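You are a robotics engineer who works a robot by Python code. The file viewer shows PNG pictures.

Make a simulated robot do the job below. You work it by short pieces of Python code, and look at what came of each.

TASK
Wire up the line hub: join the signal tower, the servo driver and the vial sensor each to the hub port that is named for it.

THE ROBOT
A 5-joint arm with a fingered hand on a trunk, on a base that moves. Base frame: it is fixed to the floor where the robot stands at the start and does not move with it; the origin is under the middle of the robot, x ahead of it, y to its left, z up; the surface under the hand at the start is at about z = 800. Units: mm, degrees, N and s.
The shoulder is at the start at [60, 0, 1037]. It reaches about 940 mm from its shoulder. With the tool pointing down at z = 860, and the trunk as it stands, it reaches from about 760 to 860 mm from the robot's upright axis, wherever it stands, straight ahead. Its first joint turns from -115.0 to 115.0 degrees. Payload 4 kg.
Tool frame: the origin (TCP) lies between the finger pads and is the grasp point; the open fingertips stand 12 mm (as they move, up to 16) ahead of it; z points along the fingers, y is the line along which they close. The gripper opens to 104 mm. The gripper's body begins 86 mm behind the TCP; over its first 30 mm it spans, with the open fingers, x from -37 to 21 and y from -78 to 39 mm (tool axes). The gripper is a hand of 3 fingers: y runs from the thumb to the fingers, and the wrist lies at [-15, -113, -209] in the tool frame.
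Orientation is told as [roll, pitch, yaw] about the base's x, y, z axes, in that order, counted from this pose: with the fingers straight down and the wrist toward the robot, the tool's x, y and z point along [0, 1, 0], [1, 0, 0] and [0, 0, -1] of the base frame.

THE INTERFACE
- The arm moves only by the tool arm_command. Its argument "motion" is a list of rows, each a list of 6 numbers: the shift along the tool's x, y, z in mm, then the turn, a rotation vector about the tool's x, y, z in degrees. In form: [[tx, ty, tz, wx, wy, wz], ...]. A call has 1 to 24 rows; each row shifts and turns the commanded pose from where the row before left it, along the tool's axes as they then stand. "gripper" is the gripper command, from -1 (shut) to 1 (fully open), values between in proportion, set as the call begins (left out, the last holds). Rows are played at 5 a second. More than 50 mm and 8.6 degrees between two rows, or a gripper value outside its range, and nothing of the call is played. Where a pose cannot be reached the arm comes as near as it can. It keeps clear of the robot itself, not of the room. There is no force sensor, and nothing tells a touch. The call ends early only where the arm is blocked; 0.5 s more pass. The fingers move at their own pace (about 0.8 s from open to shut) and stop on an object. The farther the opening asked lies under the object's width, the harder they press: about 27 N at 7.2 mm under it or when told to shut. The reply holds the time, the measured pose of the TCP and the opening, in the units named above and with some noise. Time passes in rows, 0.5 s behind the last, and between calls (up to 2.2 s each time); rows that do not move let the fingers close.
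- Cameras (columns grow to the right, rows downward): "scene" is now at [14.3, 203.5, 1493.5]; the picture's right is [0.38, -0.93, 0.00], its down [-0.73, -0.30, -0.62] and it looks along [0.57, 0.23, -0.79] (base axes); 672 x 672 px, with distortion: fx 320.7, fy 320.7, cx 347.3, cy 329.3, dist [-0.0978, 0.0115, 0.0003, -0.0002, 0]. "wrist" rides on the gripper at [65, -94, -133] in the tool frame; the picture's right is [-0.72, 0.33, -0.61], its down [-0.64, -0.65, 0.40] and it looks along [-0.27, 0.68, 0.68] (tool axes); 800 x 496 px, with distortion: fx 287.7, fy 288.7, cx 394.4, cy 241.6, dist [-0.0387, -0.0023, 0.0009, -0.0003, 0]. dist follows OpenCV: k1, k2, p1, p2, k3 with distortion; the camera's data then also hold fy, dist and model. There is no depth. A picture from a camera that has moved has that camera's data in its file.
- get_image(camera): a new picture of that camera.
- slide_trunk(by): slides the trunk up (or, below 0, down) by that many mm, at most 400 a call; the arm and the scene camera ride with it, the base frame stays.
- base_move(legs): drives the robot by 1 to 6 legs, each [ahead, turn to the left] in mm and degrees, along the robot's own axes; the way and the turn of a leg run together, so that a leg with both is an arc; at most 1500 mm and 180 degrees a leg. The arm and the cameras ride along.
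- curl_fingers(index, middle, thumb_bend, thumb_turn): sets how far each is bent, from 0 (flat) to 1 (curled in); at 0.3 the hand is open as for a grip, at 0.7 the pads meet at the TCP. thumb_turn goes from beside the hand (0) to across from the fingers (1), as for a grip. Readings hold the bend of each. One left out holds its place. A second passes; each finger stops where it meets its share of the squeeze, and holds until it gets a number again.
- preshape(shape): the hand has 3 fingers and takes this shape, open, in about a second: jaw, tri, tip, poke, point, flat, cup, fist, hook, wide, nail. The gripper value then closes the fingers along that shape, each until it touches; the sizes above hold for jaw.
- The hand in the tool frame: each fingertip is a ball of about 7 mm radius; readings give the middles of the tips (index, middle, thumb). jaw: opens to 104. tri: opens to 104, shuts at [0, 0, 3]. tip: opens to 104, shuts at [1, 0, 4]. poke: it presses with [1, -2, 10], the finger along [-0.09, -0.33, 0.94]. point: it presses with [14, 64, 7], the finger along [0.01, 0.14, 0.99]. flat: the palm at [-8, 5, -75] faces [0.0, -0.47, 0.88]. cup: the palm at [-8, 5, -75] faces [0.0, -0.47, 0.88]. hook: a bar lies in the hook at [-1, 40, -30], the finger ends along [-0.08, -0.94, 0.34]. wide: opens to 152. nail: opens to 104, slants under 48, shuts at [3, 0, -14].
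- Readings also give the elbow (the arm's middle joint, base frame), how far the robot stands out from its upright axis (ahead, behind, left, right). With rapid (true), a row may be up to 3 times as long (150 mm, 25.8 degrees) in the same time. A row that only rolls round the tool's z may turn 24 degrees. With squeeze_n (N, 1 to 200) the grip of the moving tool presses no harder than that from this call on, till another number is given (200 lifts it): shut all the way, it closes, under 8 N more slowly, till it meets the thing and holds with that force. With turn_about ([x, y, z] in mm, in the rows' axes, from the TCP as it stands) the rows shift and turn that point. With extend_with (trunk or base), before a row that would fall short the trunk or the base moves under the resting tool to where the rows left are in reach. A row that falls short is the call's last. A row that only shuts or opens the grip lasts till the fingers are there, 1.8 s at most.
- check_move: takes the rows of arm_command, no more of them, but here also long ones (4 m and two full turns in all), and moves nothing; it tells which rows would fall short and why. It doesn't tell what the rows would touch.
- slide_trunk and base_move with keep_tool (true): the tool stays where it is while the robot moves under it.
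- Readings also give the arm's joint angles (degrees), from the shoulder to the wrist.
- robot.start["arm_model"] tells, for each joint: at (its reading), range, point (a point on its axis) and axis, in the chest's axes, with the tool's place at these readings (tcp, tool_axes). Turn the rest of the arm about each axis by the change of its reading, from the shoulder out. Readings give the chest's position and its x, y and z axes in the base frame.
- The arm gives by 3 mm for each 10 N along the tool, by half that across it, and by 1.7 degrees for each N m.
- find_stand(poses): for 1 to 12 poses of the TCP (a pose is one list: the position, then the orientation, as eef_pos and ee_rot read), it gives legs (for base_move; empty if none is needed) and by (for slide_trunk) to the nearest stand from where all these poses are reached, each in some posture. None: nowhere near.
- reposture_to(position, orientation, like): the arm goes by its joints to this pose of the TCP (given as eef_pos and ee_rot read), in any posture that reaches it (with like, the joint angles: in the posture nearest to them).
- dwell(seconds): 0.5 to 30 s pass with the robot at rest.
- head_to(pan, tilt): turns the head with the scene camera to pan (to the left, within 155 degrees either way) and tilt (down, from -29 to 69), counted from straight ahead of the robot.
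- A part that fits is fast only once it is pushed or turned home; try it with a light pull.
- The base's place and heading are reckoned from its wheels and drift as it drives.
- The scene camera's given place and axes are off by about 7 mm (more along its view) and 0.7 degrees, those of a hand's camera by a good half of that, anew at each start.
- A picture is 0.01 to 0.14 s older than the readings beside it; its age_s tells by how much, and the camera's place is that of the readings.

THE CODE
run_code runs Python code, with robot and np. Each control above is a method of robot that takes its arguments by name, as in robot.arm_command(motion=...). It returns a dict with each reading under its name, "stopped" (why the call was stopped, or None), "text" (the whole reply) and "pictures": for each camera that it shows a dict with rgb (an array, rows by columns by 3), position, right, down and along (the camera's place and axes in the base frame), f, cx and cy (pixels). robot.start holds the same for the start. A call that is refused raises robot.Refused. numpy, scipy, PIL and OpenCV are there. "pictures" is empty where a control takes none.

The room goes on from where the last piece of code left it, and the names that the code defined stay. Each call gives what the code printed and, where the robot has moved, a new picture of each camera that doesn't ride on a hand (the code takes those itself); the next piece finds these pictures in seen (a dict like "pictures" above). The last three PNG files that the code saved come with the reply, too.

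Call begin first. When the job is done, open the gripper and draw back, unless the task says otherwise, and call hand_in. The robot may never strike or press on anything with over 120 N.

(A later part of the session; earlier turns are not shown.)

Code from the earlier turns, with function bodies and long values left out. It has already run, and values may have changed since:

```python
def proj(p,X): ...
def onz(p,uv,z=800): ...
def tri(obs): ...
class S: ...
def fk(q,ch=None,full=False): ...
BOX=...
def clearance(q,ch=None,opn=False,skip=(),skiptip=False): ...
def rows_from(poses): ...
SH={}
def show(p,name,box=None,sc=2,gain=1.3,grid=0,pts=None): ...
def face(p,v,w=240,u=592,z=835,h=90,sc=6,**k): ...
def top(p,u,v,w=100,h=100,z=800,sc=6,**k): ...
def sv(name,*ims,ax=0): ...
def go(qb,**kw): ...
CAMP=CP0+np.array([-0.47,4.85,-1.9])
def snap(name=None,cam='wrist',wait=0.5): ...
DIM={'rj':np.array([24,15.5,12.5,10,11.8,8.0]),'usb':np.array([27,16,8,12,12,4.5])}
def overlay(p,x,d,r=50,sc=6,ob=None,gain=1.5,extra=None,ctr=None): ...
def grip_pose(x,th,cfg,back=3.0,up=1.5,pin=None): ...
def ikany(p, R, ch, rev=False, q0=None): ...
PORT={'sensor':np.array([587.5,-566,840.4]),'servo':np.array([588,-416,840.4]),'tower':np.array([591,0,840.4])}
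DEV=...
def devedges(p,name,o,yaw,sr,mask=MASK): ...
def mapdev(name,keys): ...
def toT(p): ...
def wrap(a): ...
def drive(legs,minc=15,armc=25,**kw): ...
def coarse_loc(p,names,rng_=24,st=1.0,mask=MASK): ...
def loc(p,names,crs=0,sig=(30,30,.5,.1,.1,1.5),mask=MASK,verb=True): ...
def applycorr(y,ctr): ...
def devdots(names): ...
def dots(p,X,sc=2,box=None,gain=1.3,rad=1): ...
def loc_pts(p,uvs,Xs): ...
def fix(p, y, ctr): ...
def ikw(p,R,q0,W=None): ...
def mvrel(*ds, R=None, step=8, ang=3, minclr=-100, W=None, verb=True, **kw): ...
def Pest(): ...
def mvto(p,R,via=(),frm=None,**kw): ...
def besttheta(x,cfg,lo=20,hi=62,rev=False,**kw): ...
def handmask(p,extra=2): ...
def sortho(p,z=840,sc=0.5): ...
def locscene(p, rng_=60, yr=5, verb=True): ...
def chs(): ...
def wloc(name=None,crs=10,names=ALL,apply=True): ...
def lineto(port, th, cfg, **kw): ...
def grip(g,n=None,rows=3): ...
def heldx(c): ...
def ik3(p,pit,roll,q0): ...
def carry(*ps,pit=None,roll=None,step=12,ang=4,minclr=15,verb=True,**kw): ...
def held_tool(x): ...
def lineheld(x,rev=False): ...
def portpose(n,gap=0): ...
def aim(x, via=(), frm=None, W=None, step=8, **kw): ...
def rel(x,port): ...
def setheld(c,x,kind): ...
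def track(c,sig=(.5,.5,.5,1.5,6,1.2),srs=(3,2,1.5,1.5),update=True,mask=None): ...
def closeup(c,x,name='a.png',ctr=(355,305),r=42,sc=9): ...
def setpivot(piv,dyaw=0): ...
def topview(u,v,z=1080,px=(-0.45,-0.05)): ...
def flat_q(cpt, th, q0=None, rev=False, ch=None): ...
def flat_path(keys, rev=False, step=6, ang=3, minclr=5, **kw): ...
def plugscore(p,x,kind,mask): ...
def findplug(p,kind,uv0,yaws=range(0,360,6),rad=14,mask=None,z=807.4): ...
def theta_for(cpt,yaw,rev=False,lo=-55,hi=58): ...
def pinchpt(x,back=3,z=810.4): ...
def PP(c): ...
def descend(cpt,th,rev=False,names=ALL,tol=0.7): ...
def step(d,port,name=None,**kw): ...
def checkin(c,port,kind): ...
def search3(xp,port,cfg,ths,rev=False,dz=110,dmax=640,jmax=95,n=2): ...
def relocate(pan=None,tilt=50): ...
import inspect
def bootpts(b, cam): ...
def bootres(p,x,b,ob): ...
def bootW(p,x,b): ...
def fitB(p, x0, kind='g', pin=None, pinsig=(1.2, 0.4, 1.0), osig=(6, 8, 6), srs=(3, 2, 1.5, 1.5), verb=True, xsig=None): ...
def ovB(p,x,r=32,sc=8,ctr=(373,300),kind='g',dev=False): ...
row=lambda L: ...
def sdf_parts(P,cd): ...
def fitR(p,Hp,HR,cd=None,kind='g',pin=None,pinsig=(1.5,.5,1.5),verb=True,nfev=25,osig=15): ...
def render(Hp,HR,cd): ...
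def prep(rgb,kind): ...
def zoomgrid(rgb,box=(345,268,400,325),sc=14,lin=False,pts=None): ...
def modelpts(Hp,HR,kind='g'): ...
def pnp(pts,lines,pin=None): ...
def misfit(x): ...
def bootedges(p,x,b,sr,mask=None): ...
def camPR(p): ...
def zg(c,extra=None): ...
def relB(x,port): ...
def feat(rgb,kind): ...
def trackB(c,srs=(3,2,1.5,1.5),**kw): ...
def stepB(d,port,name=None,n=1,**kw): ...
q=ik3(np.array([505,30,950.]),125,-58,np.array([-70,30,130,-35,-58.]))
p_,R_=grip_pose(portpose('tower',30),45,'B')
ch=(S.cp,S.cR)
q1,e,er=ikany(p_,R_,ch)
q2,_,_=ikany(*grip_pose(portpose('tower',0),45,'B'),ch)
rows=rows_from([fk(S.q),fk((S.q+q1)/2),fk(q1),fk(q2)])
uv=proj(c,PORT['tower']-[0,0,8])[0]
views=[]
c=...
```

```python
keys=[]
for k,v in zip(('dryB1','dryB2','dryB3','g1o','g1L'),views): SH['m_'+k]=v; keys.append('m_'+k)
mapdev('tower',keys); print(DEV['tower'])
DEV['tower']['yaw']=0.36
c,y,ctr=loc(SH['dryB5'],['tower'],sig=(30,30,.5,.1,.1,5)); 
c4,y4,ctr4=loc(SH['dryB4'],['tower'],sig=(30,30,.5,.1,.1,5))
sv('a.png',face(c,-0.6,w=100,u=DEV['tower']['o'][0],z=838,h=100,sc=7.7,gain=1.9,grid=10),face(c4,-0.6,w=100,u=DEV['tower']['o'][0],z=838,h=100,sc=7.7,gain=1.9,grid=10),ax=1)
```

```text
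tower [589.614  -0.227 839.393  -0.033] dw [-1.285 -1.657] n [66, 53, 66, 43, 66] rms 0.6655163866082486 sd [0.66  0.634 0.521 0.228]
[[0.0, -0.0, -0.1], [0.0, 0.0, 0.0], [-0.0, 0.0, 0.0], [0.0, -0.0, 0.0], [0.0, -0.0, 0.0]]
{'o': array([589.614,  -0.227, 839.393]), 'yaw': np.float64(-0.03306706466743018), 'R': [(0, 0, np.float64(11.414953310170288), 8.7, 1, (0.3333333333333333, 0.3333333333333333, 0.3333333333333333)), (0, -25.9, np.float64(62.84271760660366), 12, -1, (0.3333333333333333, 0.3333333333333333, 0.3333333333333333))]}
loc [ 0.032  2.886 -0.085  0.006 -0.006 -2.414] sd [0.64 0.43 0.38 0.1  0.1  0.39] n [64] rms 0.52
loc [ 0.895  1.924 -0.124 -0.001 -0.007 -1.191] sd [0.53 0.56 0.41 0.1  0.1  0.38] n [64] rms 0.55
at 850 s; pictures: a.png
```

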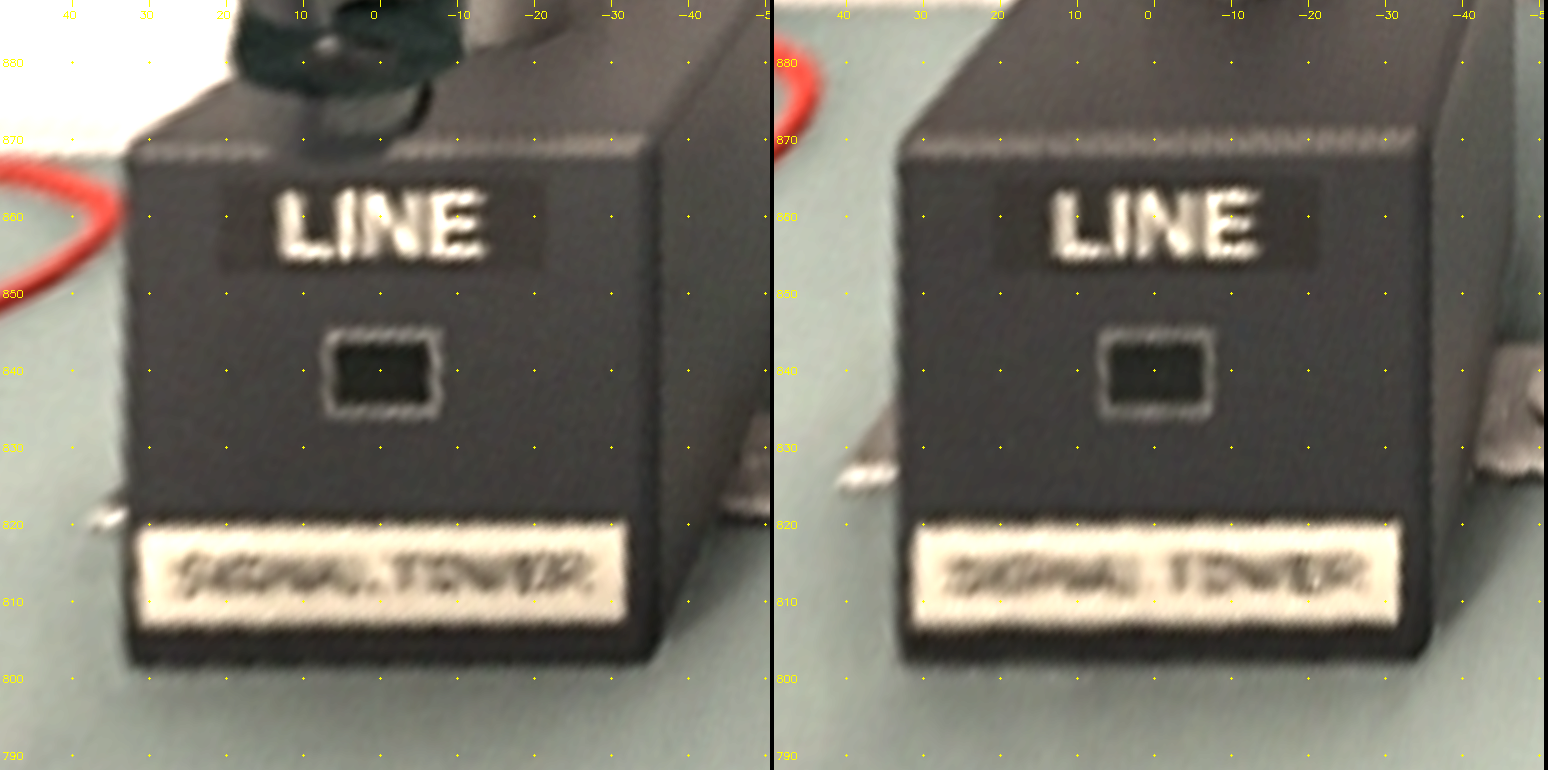

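```python
ch3=(1/3,)*3
DEV['tower']['o']=np.array([588.8,-0.8,840.2]); PORT['tower']=DEV['tower']['o'].copy()
DEV['tower']['R']=[(0,0,11.7,7.7,1,ch3),(0,-26.0,62.7,13.0,-1,ch3)]
for k in keys[:3]: loc(SH[k],['tower'],sig=(30,30,.5,.1,.1,.3))
p=snap(); c,y,ctr=loc(p,['tower'],sig=(30,30,.5,.1,.1,5)); applycorr(y,ctr)
c=wloc('dryB6',crs=0,names=['tower']); print(lineto('tower',45,'B'))
BOX['pcb']=([415,30,800],[525,162,838]); BOX['tray']=([378,192,800],[492,272,842])
carry([520,20,960],[560,230,950],step=15,minclr=20)
c=snap('r1a'); show(c,'a.png',sc=1.9)
```

```text
loc [-0.222 -0.305  0.189  0.03   0.011  0.037] sd [1.09 0.9  0.45 0.09 0.1  0.24] n [64] rms 0.38
loc [ 0.046  0.308  0.036  0.005  0.009 -0.01 ] sd [1.23 1.11 0.49 0.1  0.1  0.27] n [51] rms 0.41
loc [-0.24  -0.346  0.278  0.012 -0.02   0.029] sd [0.95 0.78 0.44 0.1  0.1  0.27] n [64] rms 0.34
loc [ 1.017  2.682  0.616  0.015 -0.005 -1.917] sd [0.66 0.43 0.38 0.1  0.1  0.41] n [64] rms 0.47
base now [ 179.634 -303.439  -22.569]
loc [ 0.058 -0.042  0.599  0.016 -0.007  0.052] sd [0.65 0.42 0.38 0.1  0.1  0.39] n [64] rms 0.45
base now [ 179.964 -303.795  -22.517]
(np.float64(1.5867987185090096), np.float64(289.6562408845848), array([ 181.43 , -304.403]), np.float64(27.18564252090823))
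carry p [562.301 228.349 950.7  ] q [-84.1  39.  107.3 -21.  -58.1] clr (np.float64(82.5), 'tower', 2) gap 29.1
at 856 s; pictures: scene, a.png
```

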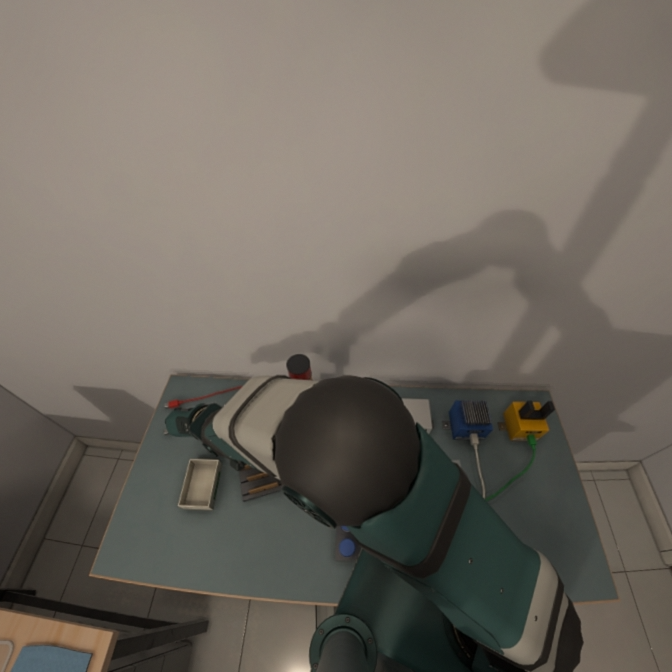

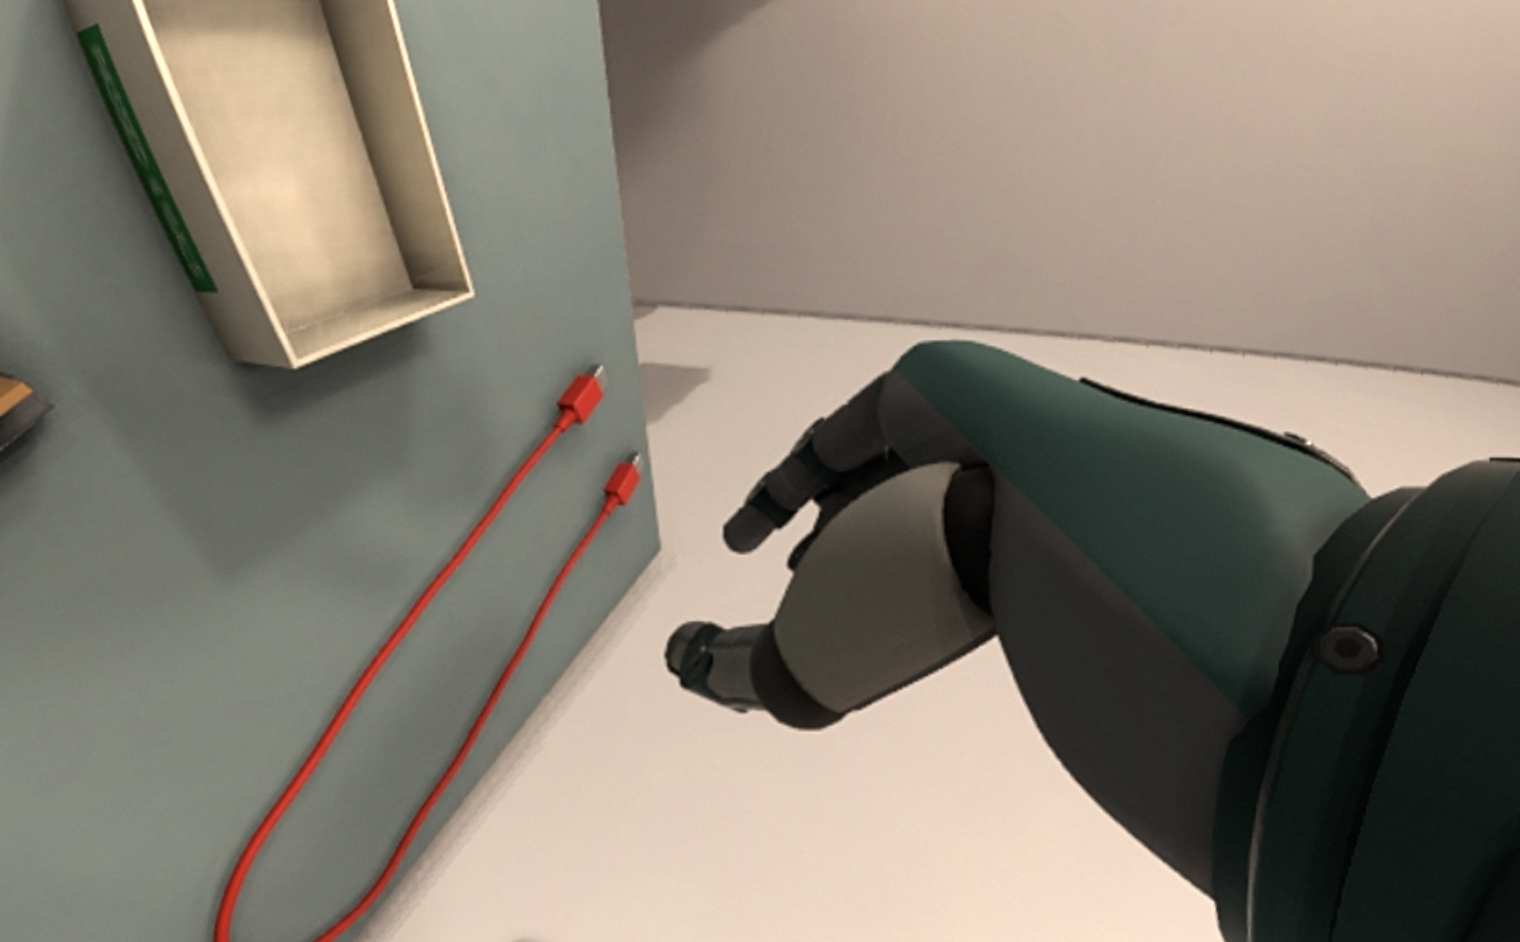

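```python
carry([620,300,900],step=15,minclr=20)
c=snap('r1b')
xr1=findplug(c,'r',[646,386],rad=14,yaws=range(90,130,3)); xr2=findplug(c,'r',[572,360],rad=14,yaws=range(90,130,3))
sv('a.png',overlay(c,xr1,DIM['r'],r=35,sc=9),overlay(c,xr2,DIM['r'],r=35,sc=9),ax=1); show(c,'b.png',sc=1.6)
for cp,t in (([630,400,810],-45),([680,410,810],-45),([690,385,810],-45),([679,368,810],-45),([604,342,810],-45),([640,330,810],-45)):
    try:
        q,yw=flat_q(np.array(cp,float),t); p_,R_=fk(q); print(cp,q.round(),round(wrap(yw+180),1),clearance(q,skiptip=True),(p_+R_@CAMP).round())
    except Exception as e: print(cp,e)
```

```text
carry p [618.169 300.686 900.   ] q [-82.9  55.8  83.7 -14.7 -58. ] clr (np.float64(79.3), 'tower', 'fore') gap 29.1
plug [640.393 384.641 807.292 111.54   -0.037   0.024] sd [0.202 0.306 0.193 0.558 0.256 0.288]  n [149] rms 0.64
plug [566.785 355.73  807.197 111.863   0.128  -0.14 ] sd [0.099 0.258 0.19  0.4   0.255 0.289]  n [149] rms 0.58
[630, 400, 810] [-86.  83.  44.  -2. -59.] 16.4 (np.float64(7.8), 'tray', 13) [518. 274. 862.]
[680, 410, 810] flat_q [-83.096  98.822  12.294  11.265 -60.014] [-1.076 -1.783  0.562  1.445 -2.431]
[690, 385, 810] [-82.  89.  31.   4. -59.] 12.3 (np.float64(24.1), 'table', 6) [569. 268. 862.]
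[679, 368, 810] [-82.  82.  45.  -3. -59.] 12.3 (np.float64(24.1), 'table', 6) [558. 250. 862.]
[604, 342, 810] [-86.  71.  70. -17. -59.] 16.2 (np.float64(-4.4), 'tray', 13) [491. 217. 862.]
[640, 330, 810] [-83.  72.  68. -15. -59.] 13.4 (np.float64(10.5), 'tray', 13) [521. 210. 862.]
at 859 s; pictures: scene, a.png, b.png
```

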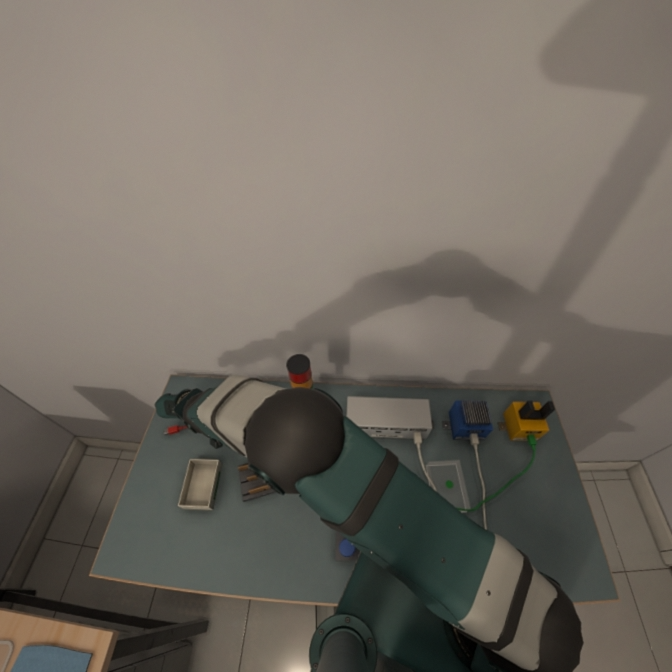

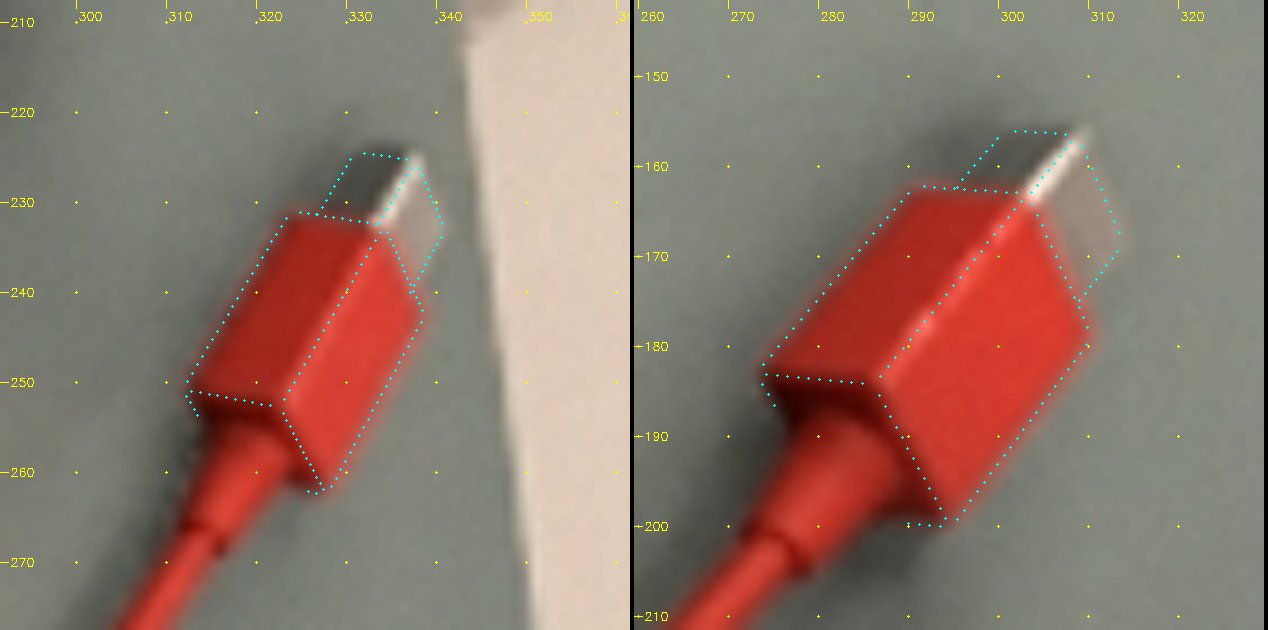

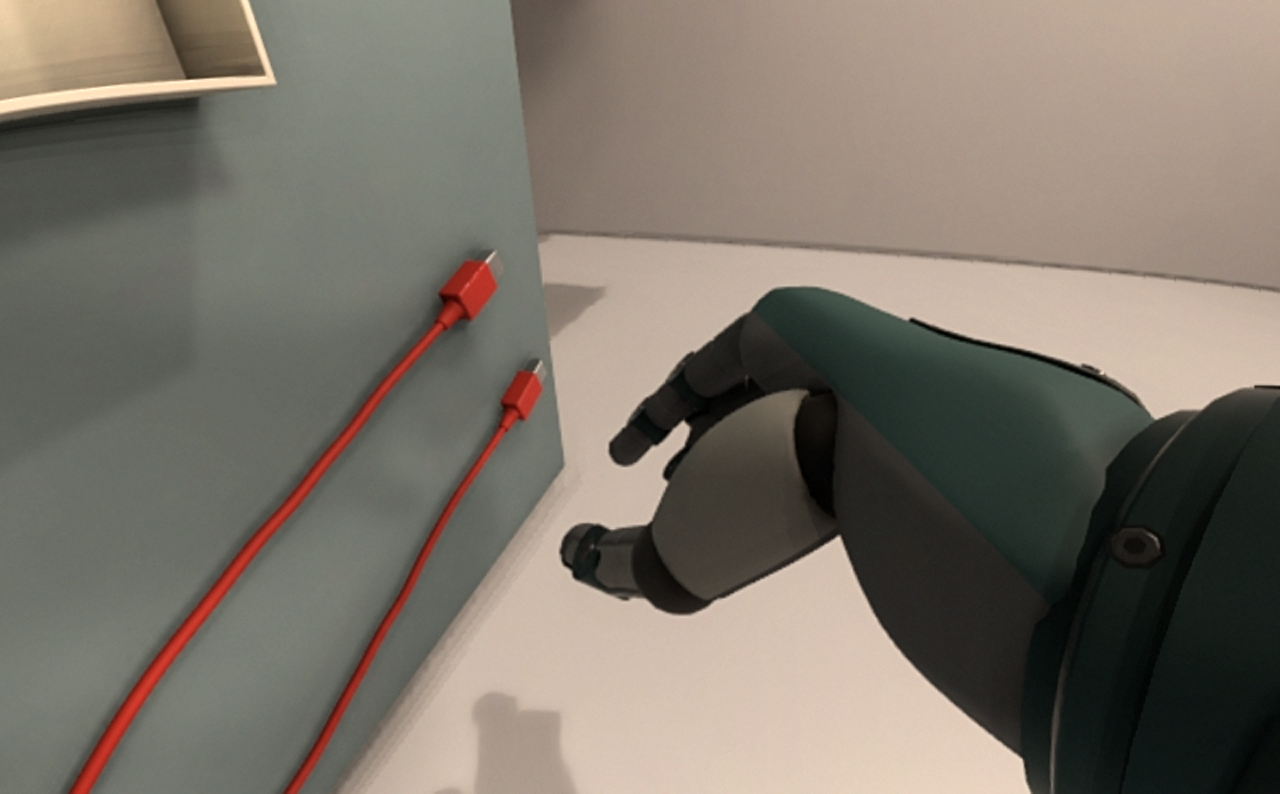

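```python
grip(-0.96,5,rows=5)
piv=xr1[:2]-25*np.array([np.cos(np.radians(xr1[3])),np.sin(np.radians(xr1[3]))]); print(piv)
def arcpt(a,r=44,piv_=None,z=810.2):
    p_=piv if piv_ is None else piv_
    th_=np.interp(a,[90,125],[-47,-37]); T=np.r_[p_+r*np.array([np.cos(np.radians(a)),np.sin(np.radians(a))]),z]
    return T+8.5*np.array([np.cos(np.radians(104)),np.sin(np.radians(104)),0]),th_
for a in range(146,25,-12):
    cp,t=arcpt(a)
    try: q,yw=flat_q(cp,t); print(a,cp.round(),t,q.round(),clearance(q,skiptip=True))
    except Exception as e: print(a,e)
```

```text
grip -0.96 5 gap 3.3 [[1.0, 7.9, 3.8], [-9.3, -3.9, -47.2], [-0.5, -8.9, 2.7]] None
[649.572 361.387]
146 [611. 394. 810.] -37.0 [-86.  81.  45.   4. -51.] (np.float64(16.2), 'tray', 13)
134 [617. 401. 810.] -37.0 [-86.  83.  39.   7. -51.] (np.float64(18.9), 'tray', 13)
122 [624. 407. 810.] -37.85714285714286 [-86.  86.  34.   9. -52.] (np.float64(21.2), 'tray', 13)
110 [632. 411. 810.] -41.285714285714285 [-86.  88.  32.   7. -56.] (np.float64(19.0), 'tray', 13)
98 [641. 413. 810.] -44.714285714285715 [-85.  89.  31.   5. -59.] (np.float64(19.9), 'tray', 13)
86 [651. 414. 810.] -47.0 [-85.  90.  30.   3. -61.] (np.float64(23.4), 'table', 6)
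74 [660. 412. 810.] -47.0 [-84.  92.  26.   5. -61.] (np.float64(23.4), 'table', 6)
62 [668. 408. 810.] -47.0 [-84.  93.  25.   6. -61.] (np.float64(23.4), 'table', 6)
50 [676. 403. 810.] -47.0 [-83.  92.  25.   5. -61.] (np.float64(23.4), 'table', 6)
38 [682. 397. 810.] -47.0 [-83.  91.  28.   4. -61.] (np.float64(23.4), 'table', 6)
26 [687. 389. 810.] -47.0 [-82.  89.  32.   2. -61.] (np.float64(23.4), 'table', 6)
at 861 s; pictures: scene
```

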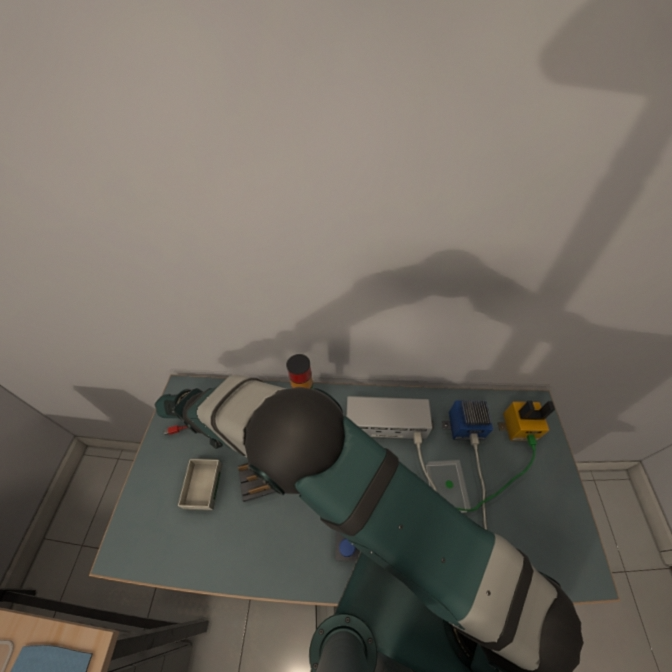

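```python
cp,t=arcpt(143)
flat_path([(cp+[0,0,60],t)],step=12)
c=descend(cp,t,False,names=None); c0=c
flat_path([arcpt(a) for a in (134,124,114,104,94,84)],step=3,ang=2.5)
c1=snap('r1c')
x=findplug(c1,'r',piv+25*np.array([np.cos(np.radians(68)),np.sin(np.radians(68))]),rad=12,yaws=range(40,100,3))
sv('a.png',show(c0,None,(300,230,440,400),sc=4.5,gain=1.5),overlay(c1,x,DIM['r'],r=85,sc=4.5,ctr=(370,315)),ax=1)
```

```text
flat: pinch [613.611 396.781 869.884] yaw -167.5 clr (np.float64(76.1), 'tray', 13) gap 3.3
flat: pinch [611.29  395.561 826.361] yaw -167.6 clr (np.float64(32.9), 'tray', 13) gap 3.3
at hover [  0.531   1.682 -16.022]
near [-0.228  0.2   -1.778]
down [ 0.095 -0.416 -0.243]
flat: pinch [651.566 414.691 809.001] yaw -163.6 clr (np.float64(18.3), 'tray', 13) gap 2.9
plug [669.278 390.378 807.546  87.362   0.157  -0.118] sd [0.399 0.344 0.152 0.749 0.219 0.263]  n [100] rms 0.55
at 872 s; pictures: scene, a.png
```

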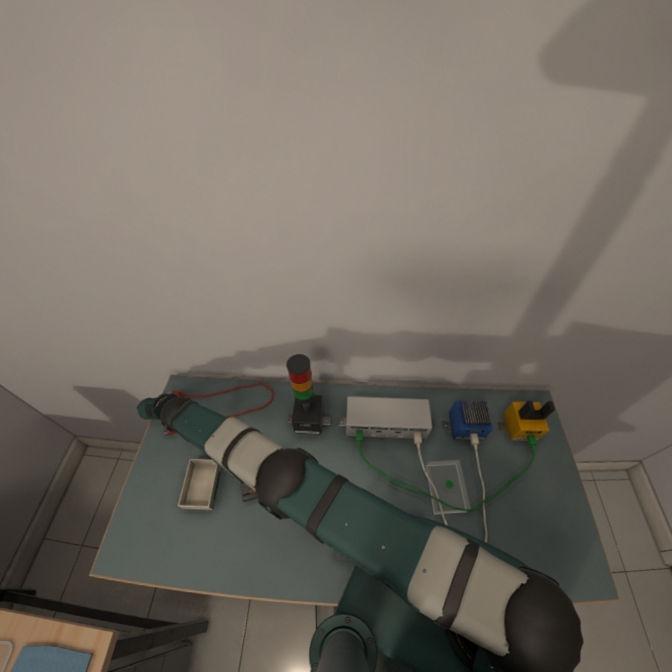

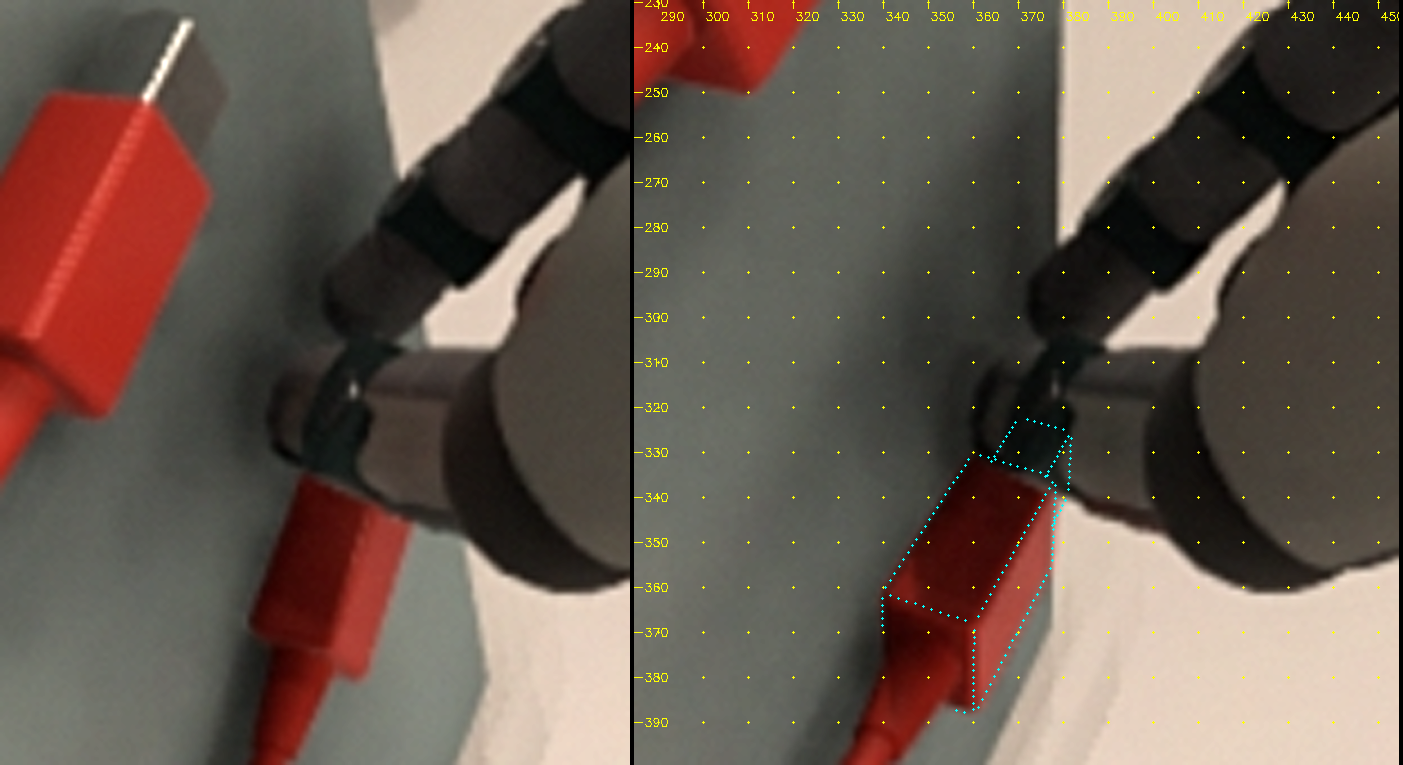

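```python
cp,t=arcpt(84)
flat_path([(cp+[-4,0,4],t),(cp+[-15,-10,40],t),(np.array([640,330,930.]),-42)],step=10)
c=snap('r1d')
x=findplug(c,'r',[668,390],rad=12,yaws=range(70,115,3))
sv('a.png',top(c,630,300,300,260,z=804,sc=3.3,grid=20,gain=1.5),top(SH['r1a'],630,300,300,260,z=804,sc=1.8,grid=50,gain=1.5),ax=0); show(c,'b.png',sc=1.5)
```

```text
flat: pinch [641.165 328.561 929.919] yaw -168.4 clr (np.float64(24.3), 'tray', 13) gap 2.9
plug [671.381 391.218 807.299  88.811  -0.081  -0.117] sd [0.181 0.236 0.196 0.418 0.268 0.293]  n [151] rms 0.61
at 876 s; pictures: scene, a.png, b.png
```

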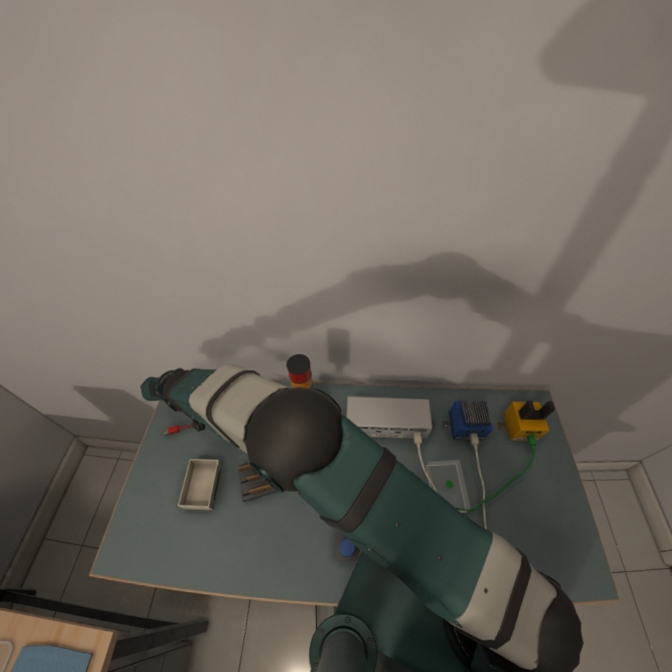

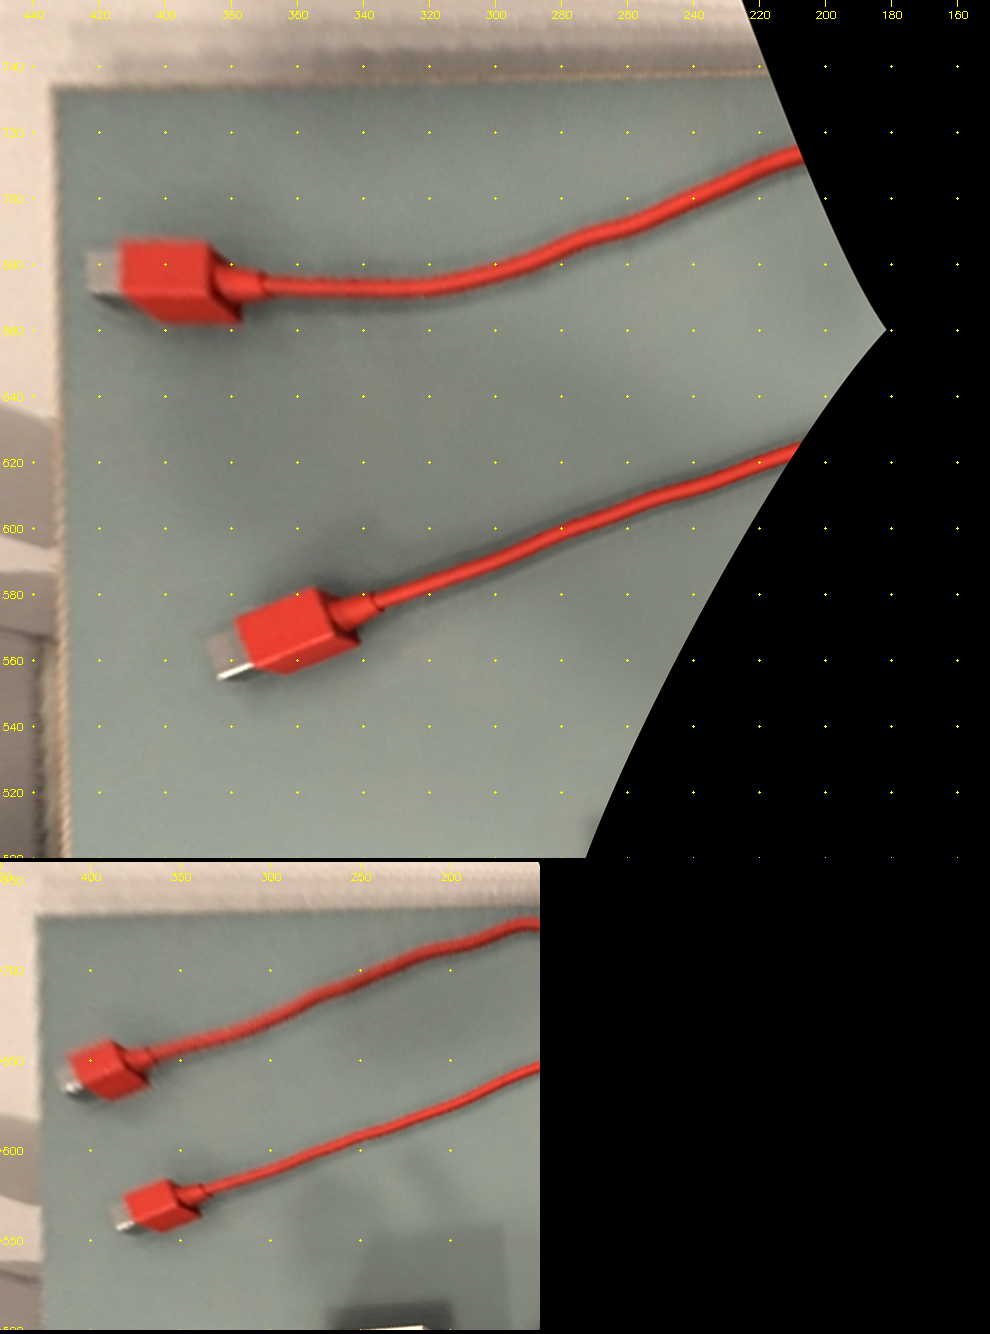

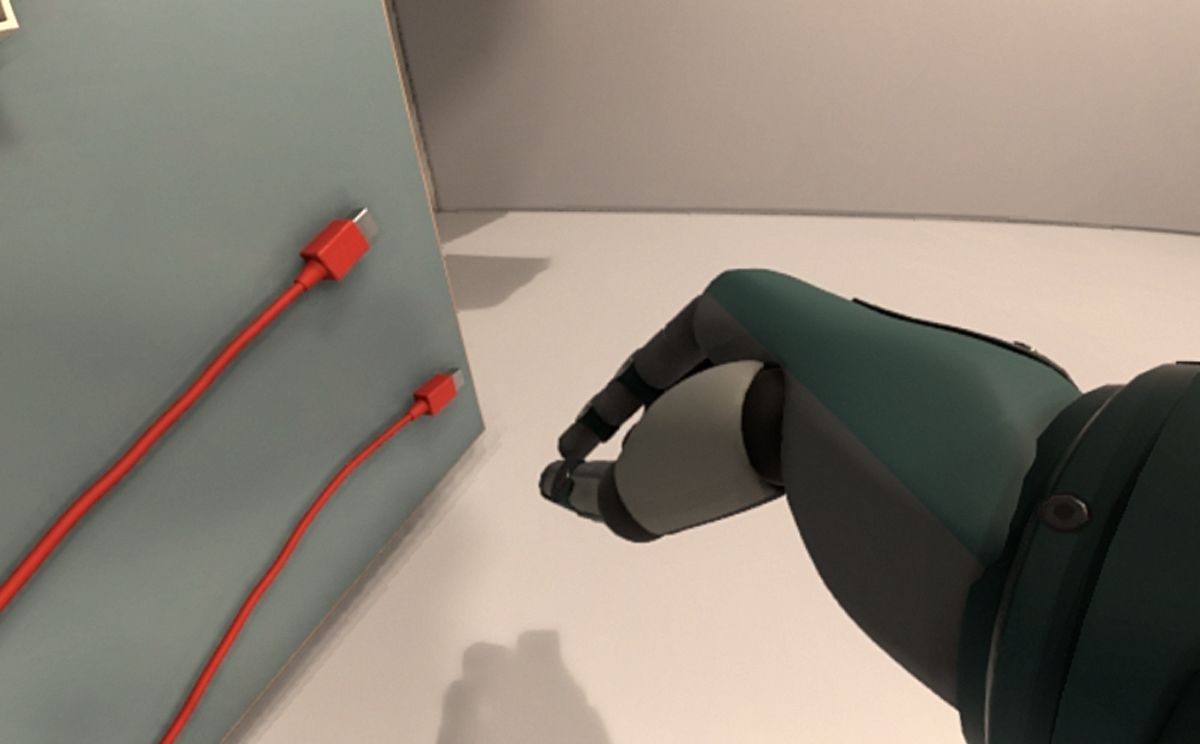

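```python
xr1=x.copy()
flat_path([([610,285,930],-42),([610,285,930],45),([660,340,900],45)],step=12,ang=6)
c=snap('r1e'); xr1=findplug(c,'r',xr1[:2],rad=8,yaws=range(70,115,3))
e=np.array([np.cos(np.radians(xr1[3])),np.sin(np.radians(xr1[3])),0]); n=np.array([e[1],-e[0],0])
thumb=np.r_[xr1[:2],809.8]-21*e+16*n; cl=np.array([np.cos(np.radians(14)),np.sin(np.radians(14)),0]); cp=thumb+8.5*cl; print(cp)
for cc in (cp,cp+[-35,-8,0]):
    q,yw=flat_q(cc,45); print(q.round(),yw,clearance(q,skiptip=True))
show(c,'a.png',sc=1.5,pts=proj(c,np.array([thumb,cp])))
```

```text
flat: pinch [658.694 341.163 899.536] yaw 101.5 clr (np.float64(27.1), 'wall', 7) gap 2.9
plug [671.254 390.901 807.422  88.303  -0.107  -0.111] sd [0.099 0.145 0.197 0.364 0.283 0.29 ]  n [136] rms 0.62
[694.873 371.493 809.8  ]
[-76.  85.  44.  -4.  59.] 100.74195798356811 (np.float64(-7.6), 'wall', 7)
[-78.  79.  56. -11.  59.] 102.4125623215848 (np.float64(20.4), 'table', 6)
at 885 s; pictures: scene, a.png
```

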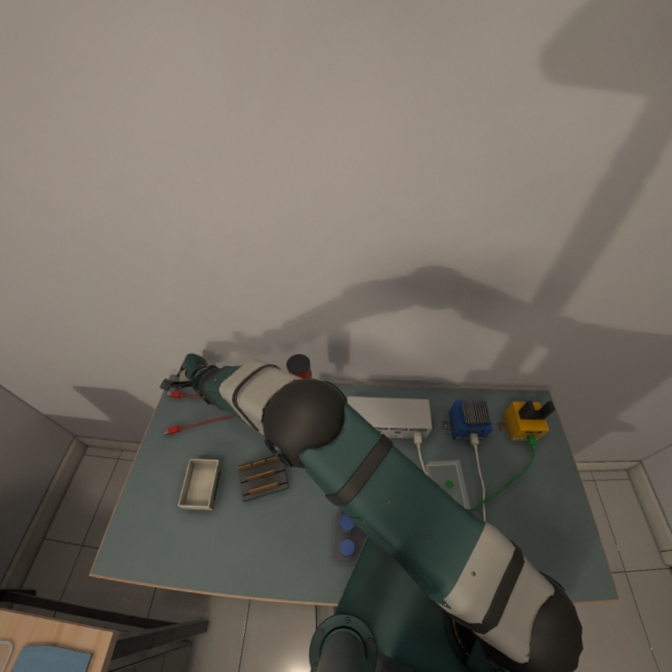

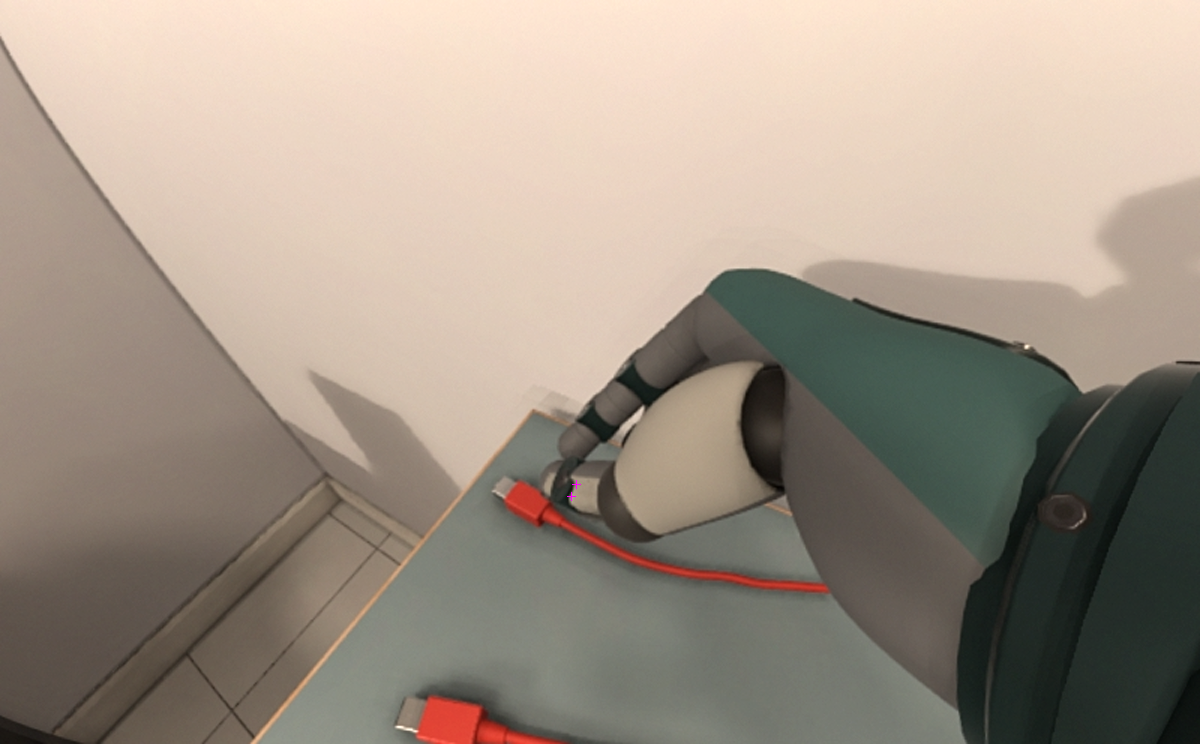

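```python
flat_path([([610,285,930],45),([610,285,930],-50)],step=12,ang=6)
clB=np.array([np.cos(np.radians(106)),np.sin(np.radians(106)),0])
thumb=np.r_[xr1[:2],810.0]+17*e-16.5*n; cp=thumb+8.5*clB; print(cp,flat_q(cp,-50)[0],clearance(flat_q(cp,-50)[0],skiptip=True))
flat_path([(cp+[-8,-10,50],-50)],step=12)
c=descend(cp,-50,False,names=None)
d=np.array([np.cos(np.radians(-48)),np.sin(np.radians(-48)),0]); cp2=cp+[4,0,0]+d*24
flat_path([(cp+[4,0,0],-50),(cp2,-49)],step=2.5)
c1=snap('r1f')
x=findplug(c1,'r',[682,375],rad=16,yaws=range(20,100,3))
sv('a.png',overlay(c1,x,DIM['r'],r=85,sc=5,ctr=(360,340)))
```

```text
flat: pinch [610.327 283.915 931.807] yaw -163.8 clr (np.float64(30.3), 'tower', 'fore') gap 2.9
[652.922 416.553 810.   ] [-85.013  90.468  30.158   0.249 -63.198] (np.float64(21.7), 'table', 6)
flat: pinch [645.829 405.761 858.495] yaw -161.9 clr (np.float64(45.2), 'tray', 13) gap 2.9
flat: pinch [652.483 417.472 825.91 ] yaw -162.0 clr (np.float64(30.5), 'tray', 13) gap 2.9
at hover [  0.347  -0.348 -15.484]
near [-0.484  0.27  -4.15 ]
down [0.131 0.623 0.905]
flat: pinch [673.234 400.095 809.607] yaw -164.3 clr (np.float64(21.5), 'table', 6) gap 2.9
plug [689.384 381.872 807.327  49.471   0.087   0.027] sd [0.657 0.58  0.163 0.596 0.256 0.298]  n [58] rms 0.77
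at 904 s; pictures: scene, a.png
```

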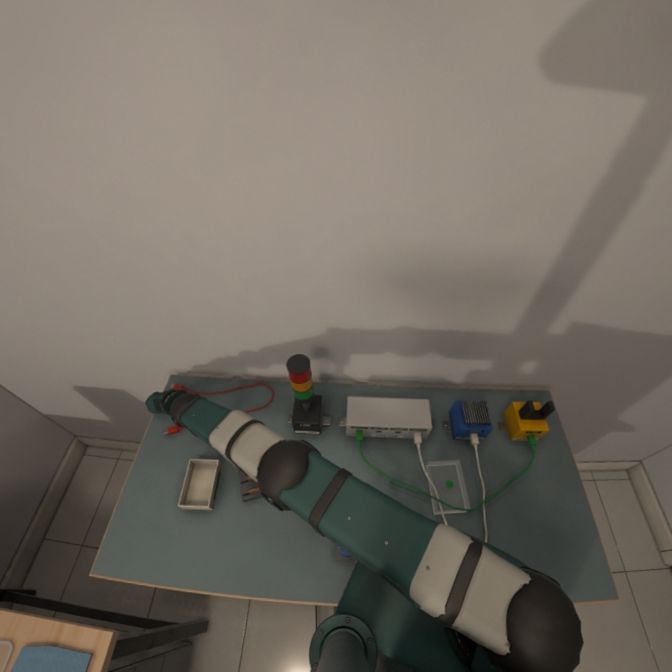

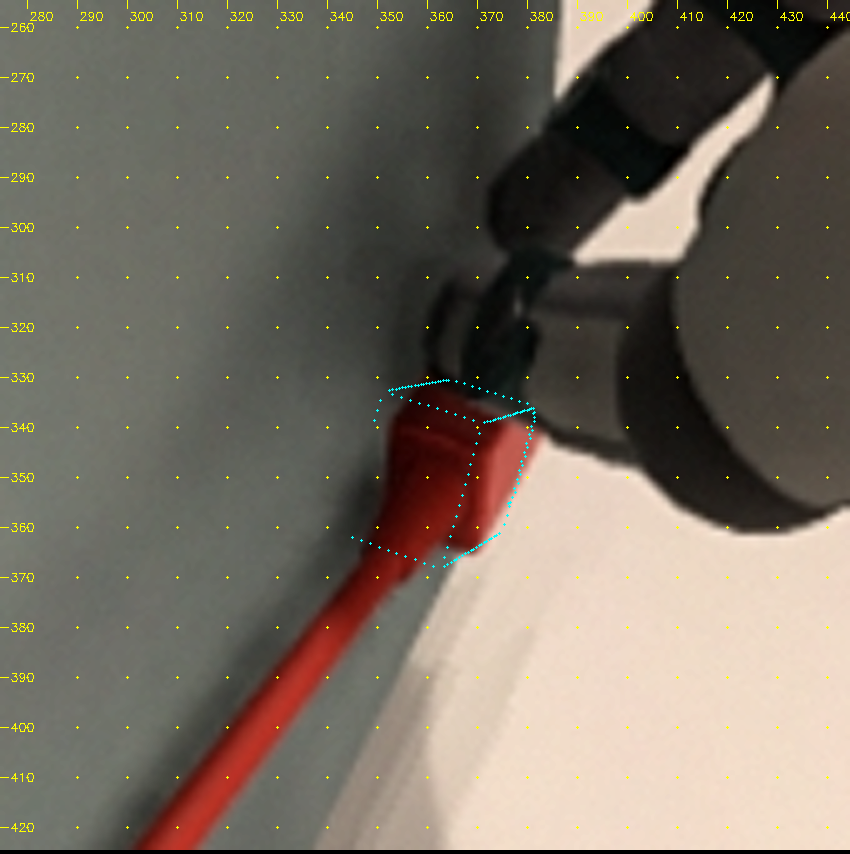

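```python
flat_path([(cp2+[-3,2,4],-49),(cp2+[-15,-10,40],-49),(np.array([650,330,920.]),-44)],step=10)
c=snap('r1g')
x=findplug(c,'r',[688,385],rad=16,yaws=range(20,100,3))
sv('a.png',top(c,650,320,260,200,z=804,sc=3.8,grid=20,gain=1.5),overlay(c,x,DIM['r'],r=38,sc=10),ax=1) if False else sv('a.png',top(c,650,320,260,200,z=804,sc=3.8,grid=20,gain=1.5))
sv('b.png',overlay(c,x,DIM['r'],r=38,sc=9))
```

```text
flat: pinch [649.275 329.975 920.414] yaw -167.8 clr (np.float64(26.8), 'table', 6) gap 2.9
plug [693.539 392.128 807.319  80.336  -0.092  -0.152] sd [0.209 0.262 0.195 0.403 0.263 0.292]  n [151] rms 0.61
at 908 s; pictures: scene, a.png, b.png
```

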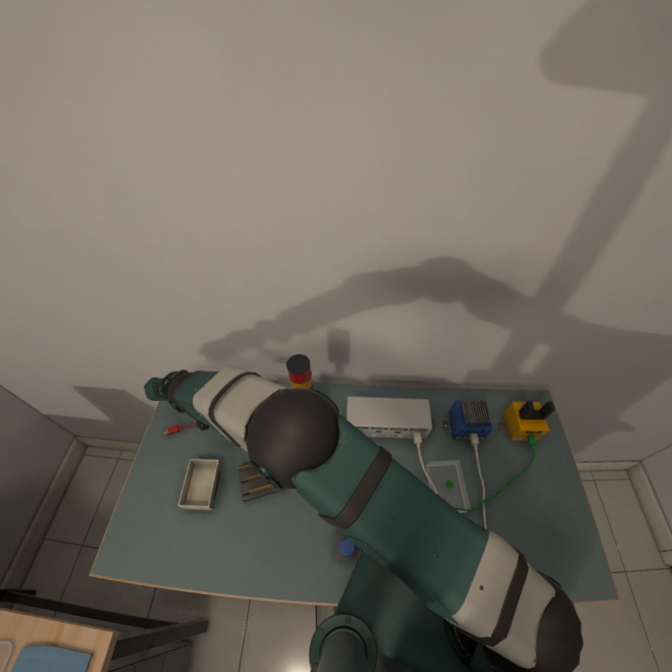

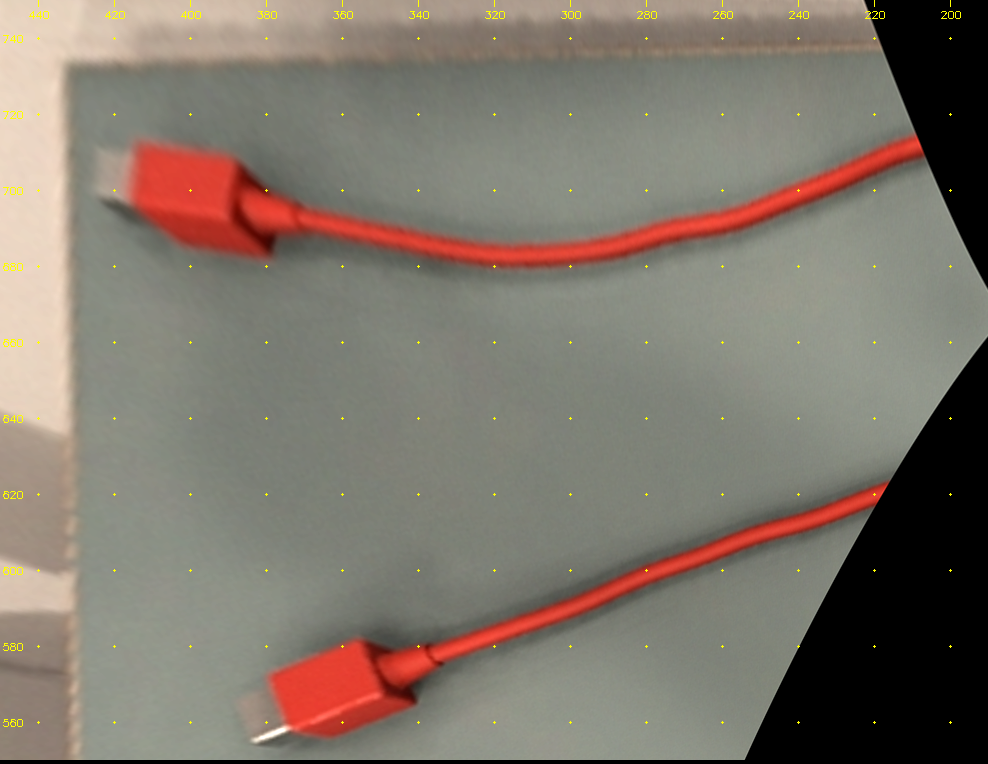

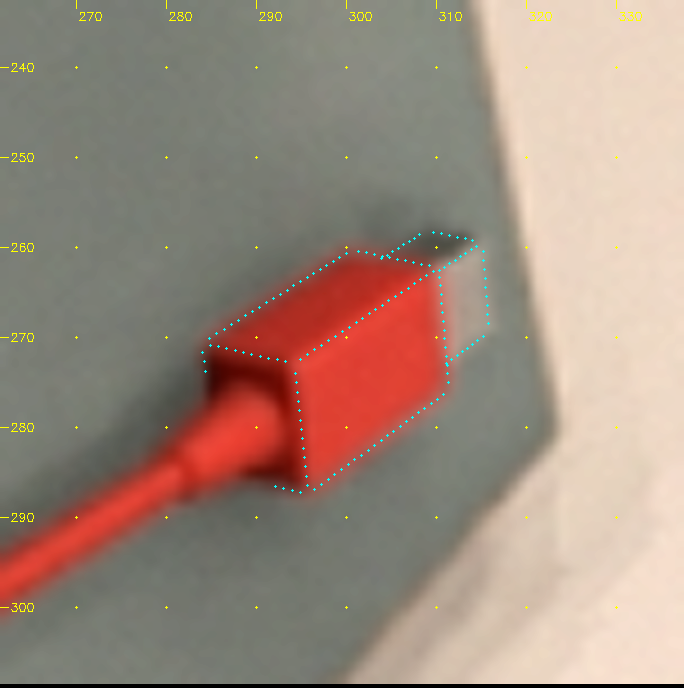

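```python
for a,b in (((296/1.9,367/1.9),(545/1.6,253/1.6)),((472/1.9,294/1.9),(585/1.6,218/1.6))):
    print(tri([(SH['r1a'],a),(SH['dryB4'],b)]))
flat_path([([590,250,1000],-44)],step=15)
drive([[-150,0]])
carry([470,100,1000],[470,0,980],step=15)
c=wloc('dryB7',crs=10)
q=topview(470,190,1160); print(q,clearance(q)); go(q,opn=False)
c=snap('top7'); show(c,'a.png',sc=1.6); sv('b.png',top(c,490,190,520,520,z=804,sc=2,grid=50,gain=1.4))
```

```text
(array([493.098, 202.036, 831.829]), [array([-0.5, -3.9]), array([0.2, 1.9])])
(array([486.554, 270.678, 832.975]), [array([ 0.1, -3.1]), array([-0.1,  1.7])])
flat: pinch [ 592.226  249.759 1000.238] yaw -166.8 clr (np.float64(89.0), 'tower', 'fore') gap 2.9
legs [[-150.0, 0.0]] base clr 42 arm clr (np.float64(119.6), 'tower', 'fore')
stopped None base [  45.788 -248.332  -22.777] want [  41.492 -246.162  -22.512]
carry p [467.762  -0.821 981.9  ] q [-62.   15.6 144.6 -35.  -58. ] clr (np.float64(134.2), 'tower', 6) gap 2.9
loc [-4.177  3.61  -0.272  0.016  0.039 -0.84 ] sd [0.48 0.67 0.3  0.1  0.09 0.2 ] n [19, 0, 0, 64] rms 0.32
base now [  37.746 -238.455  -23.616]
[-69.644  54.882  52.182  65.681 -41.095] (np.float64(131.6), 'wall', 'fore')
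q [-69.5  54.9  52.2  65.5 -41.3] err [ 0.144  0.018  0.018 -0.181 -0.205] p [ 548.759  189.921 1003.8  ] clr (np.float64(82.2), 'tower', 1)
at 920 s; pictures: scene, a.png, b.png
```

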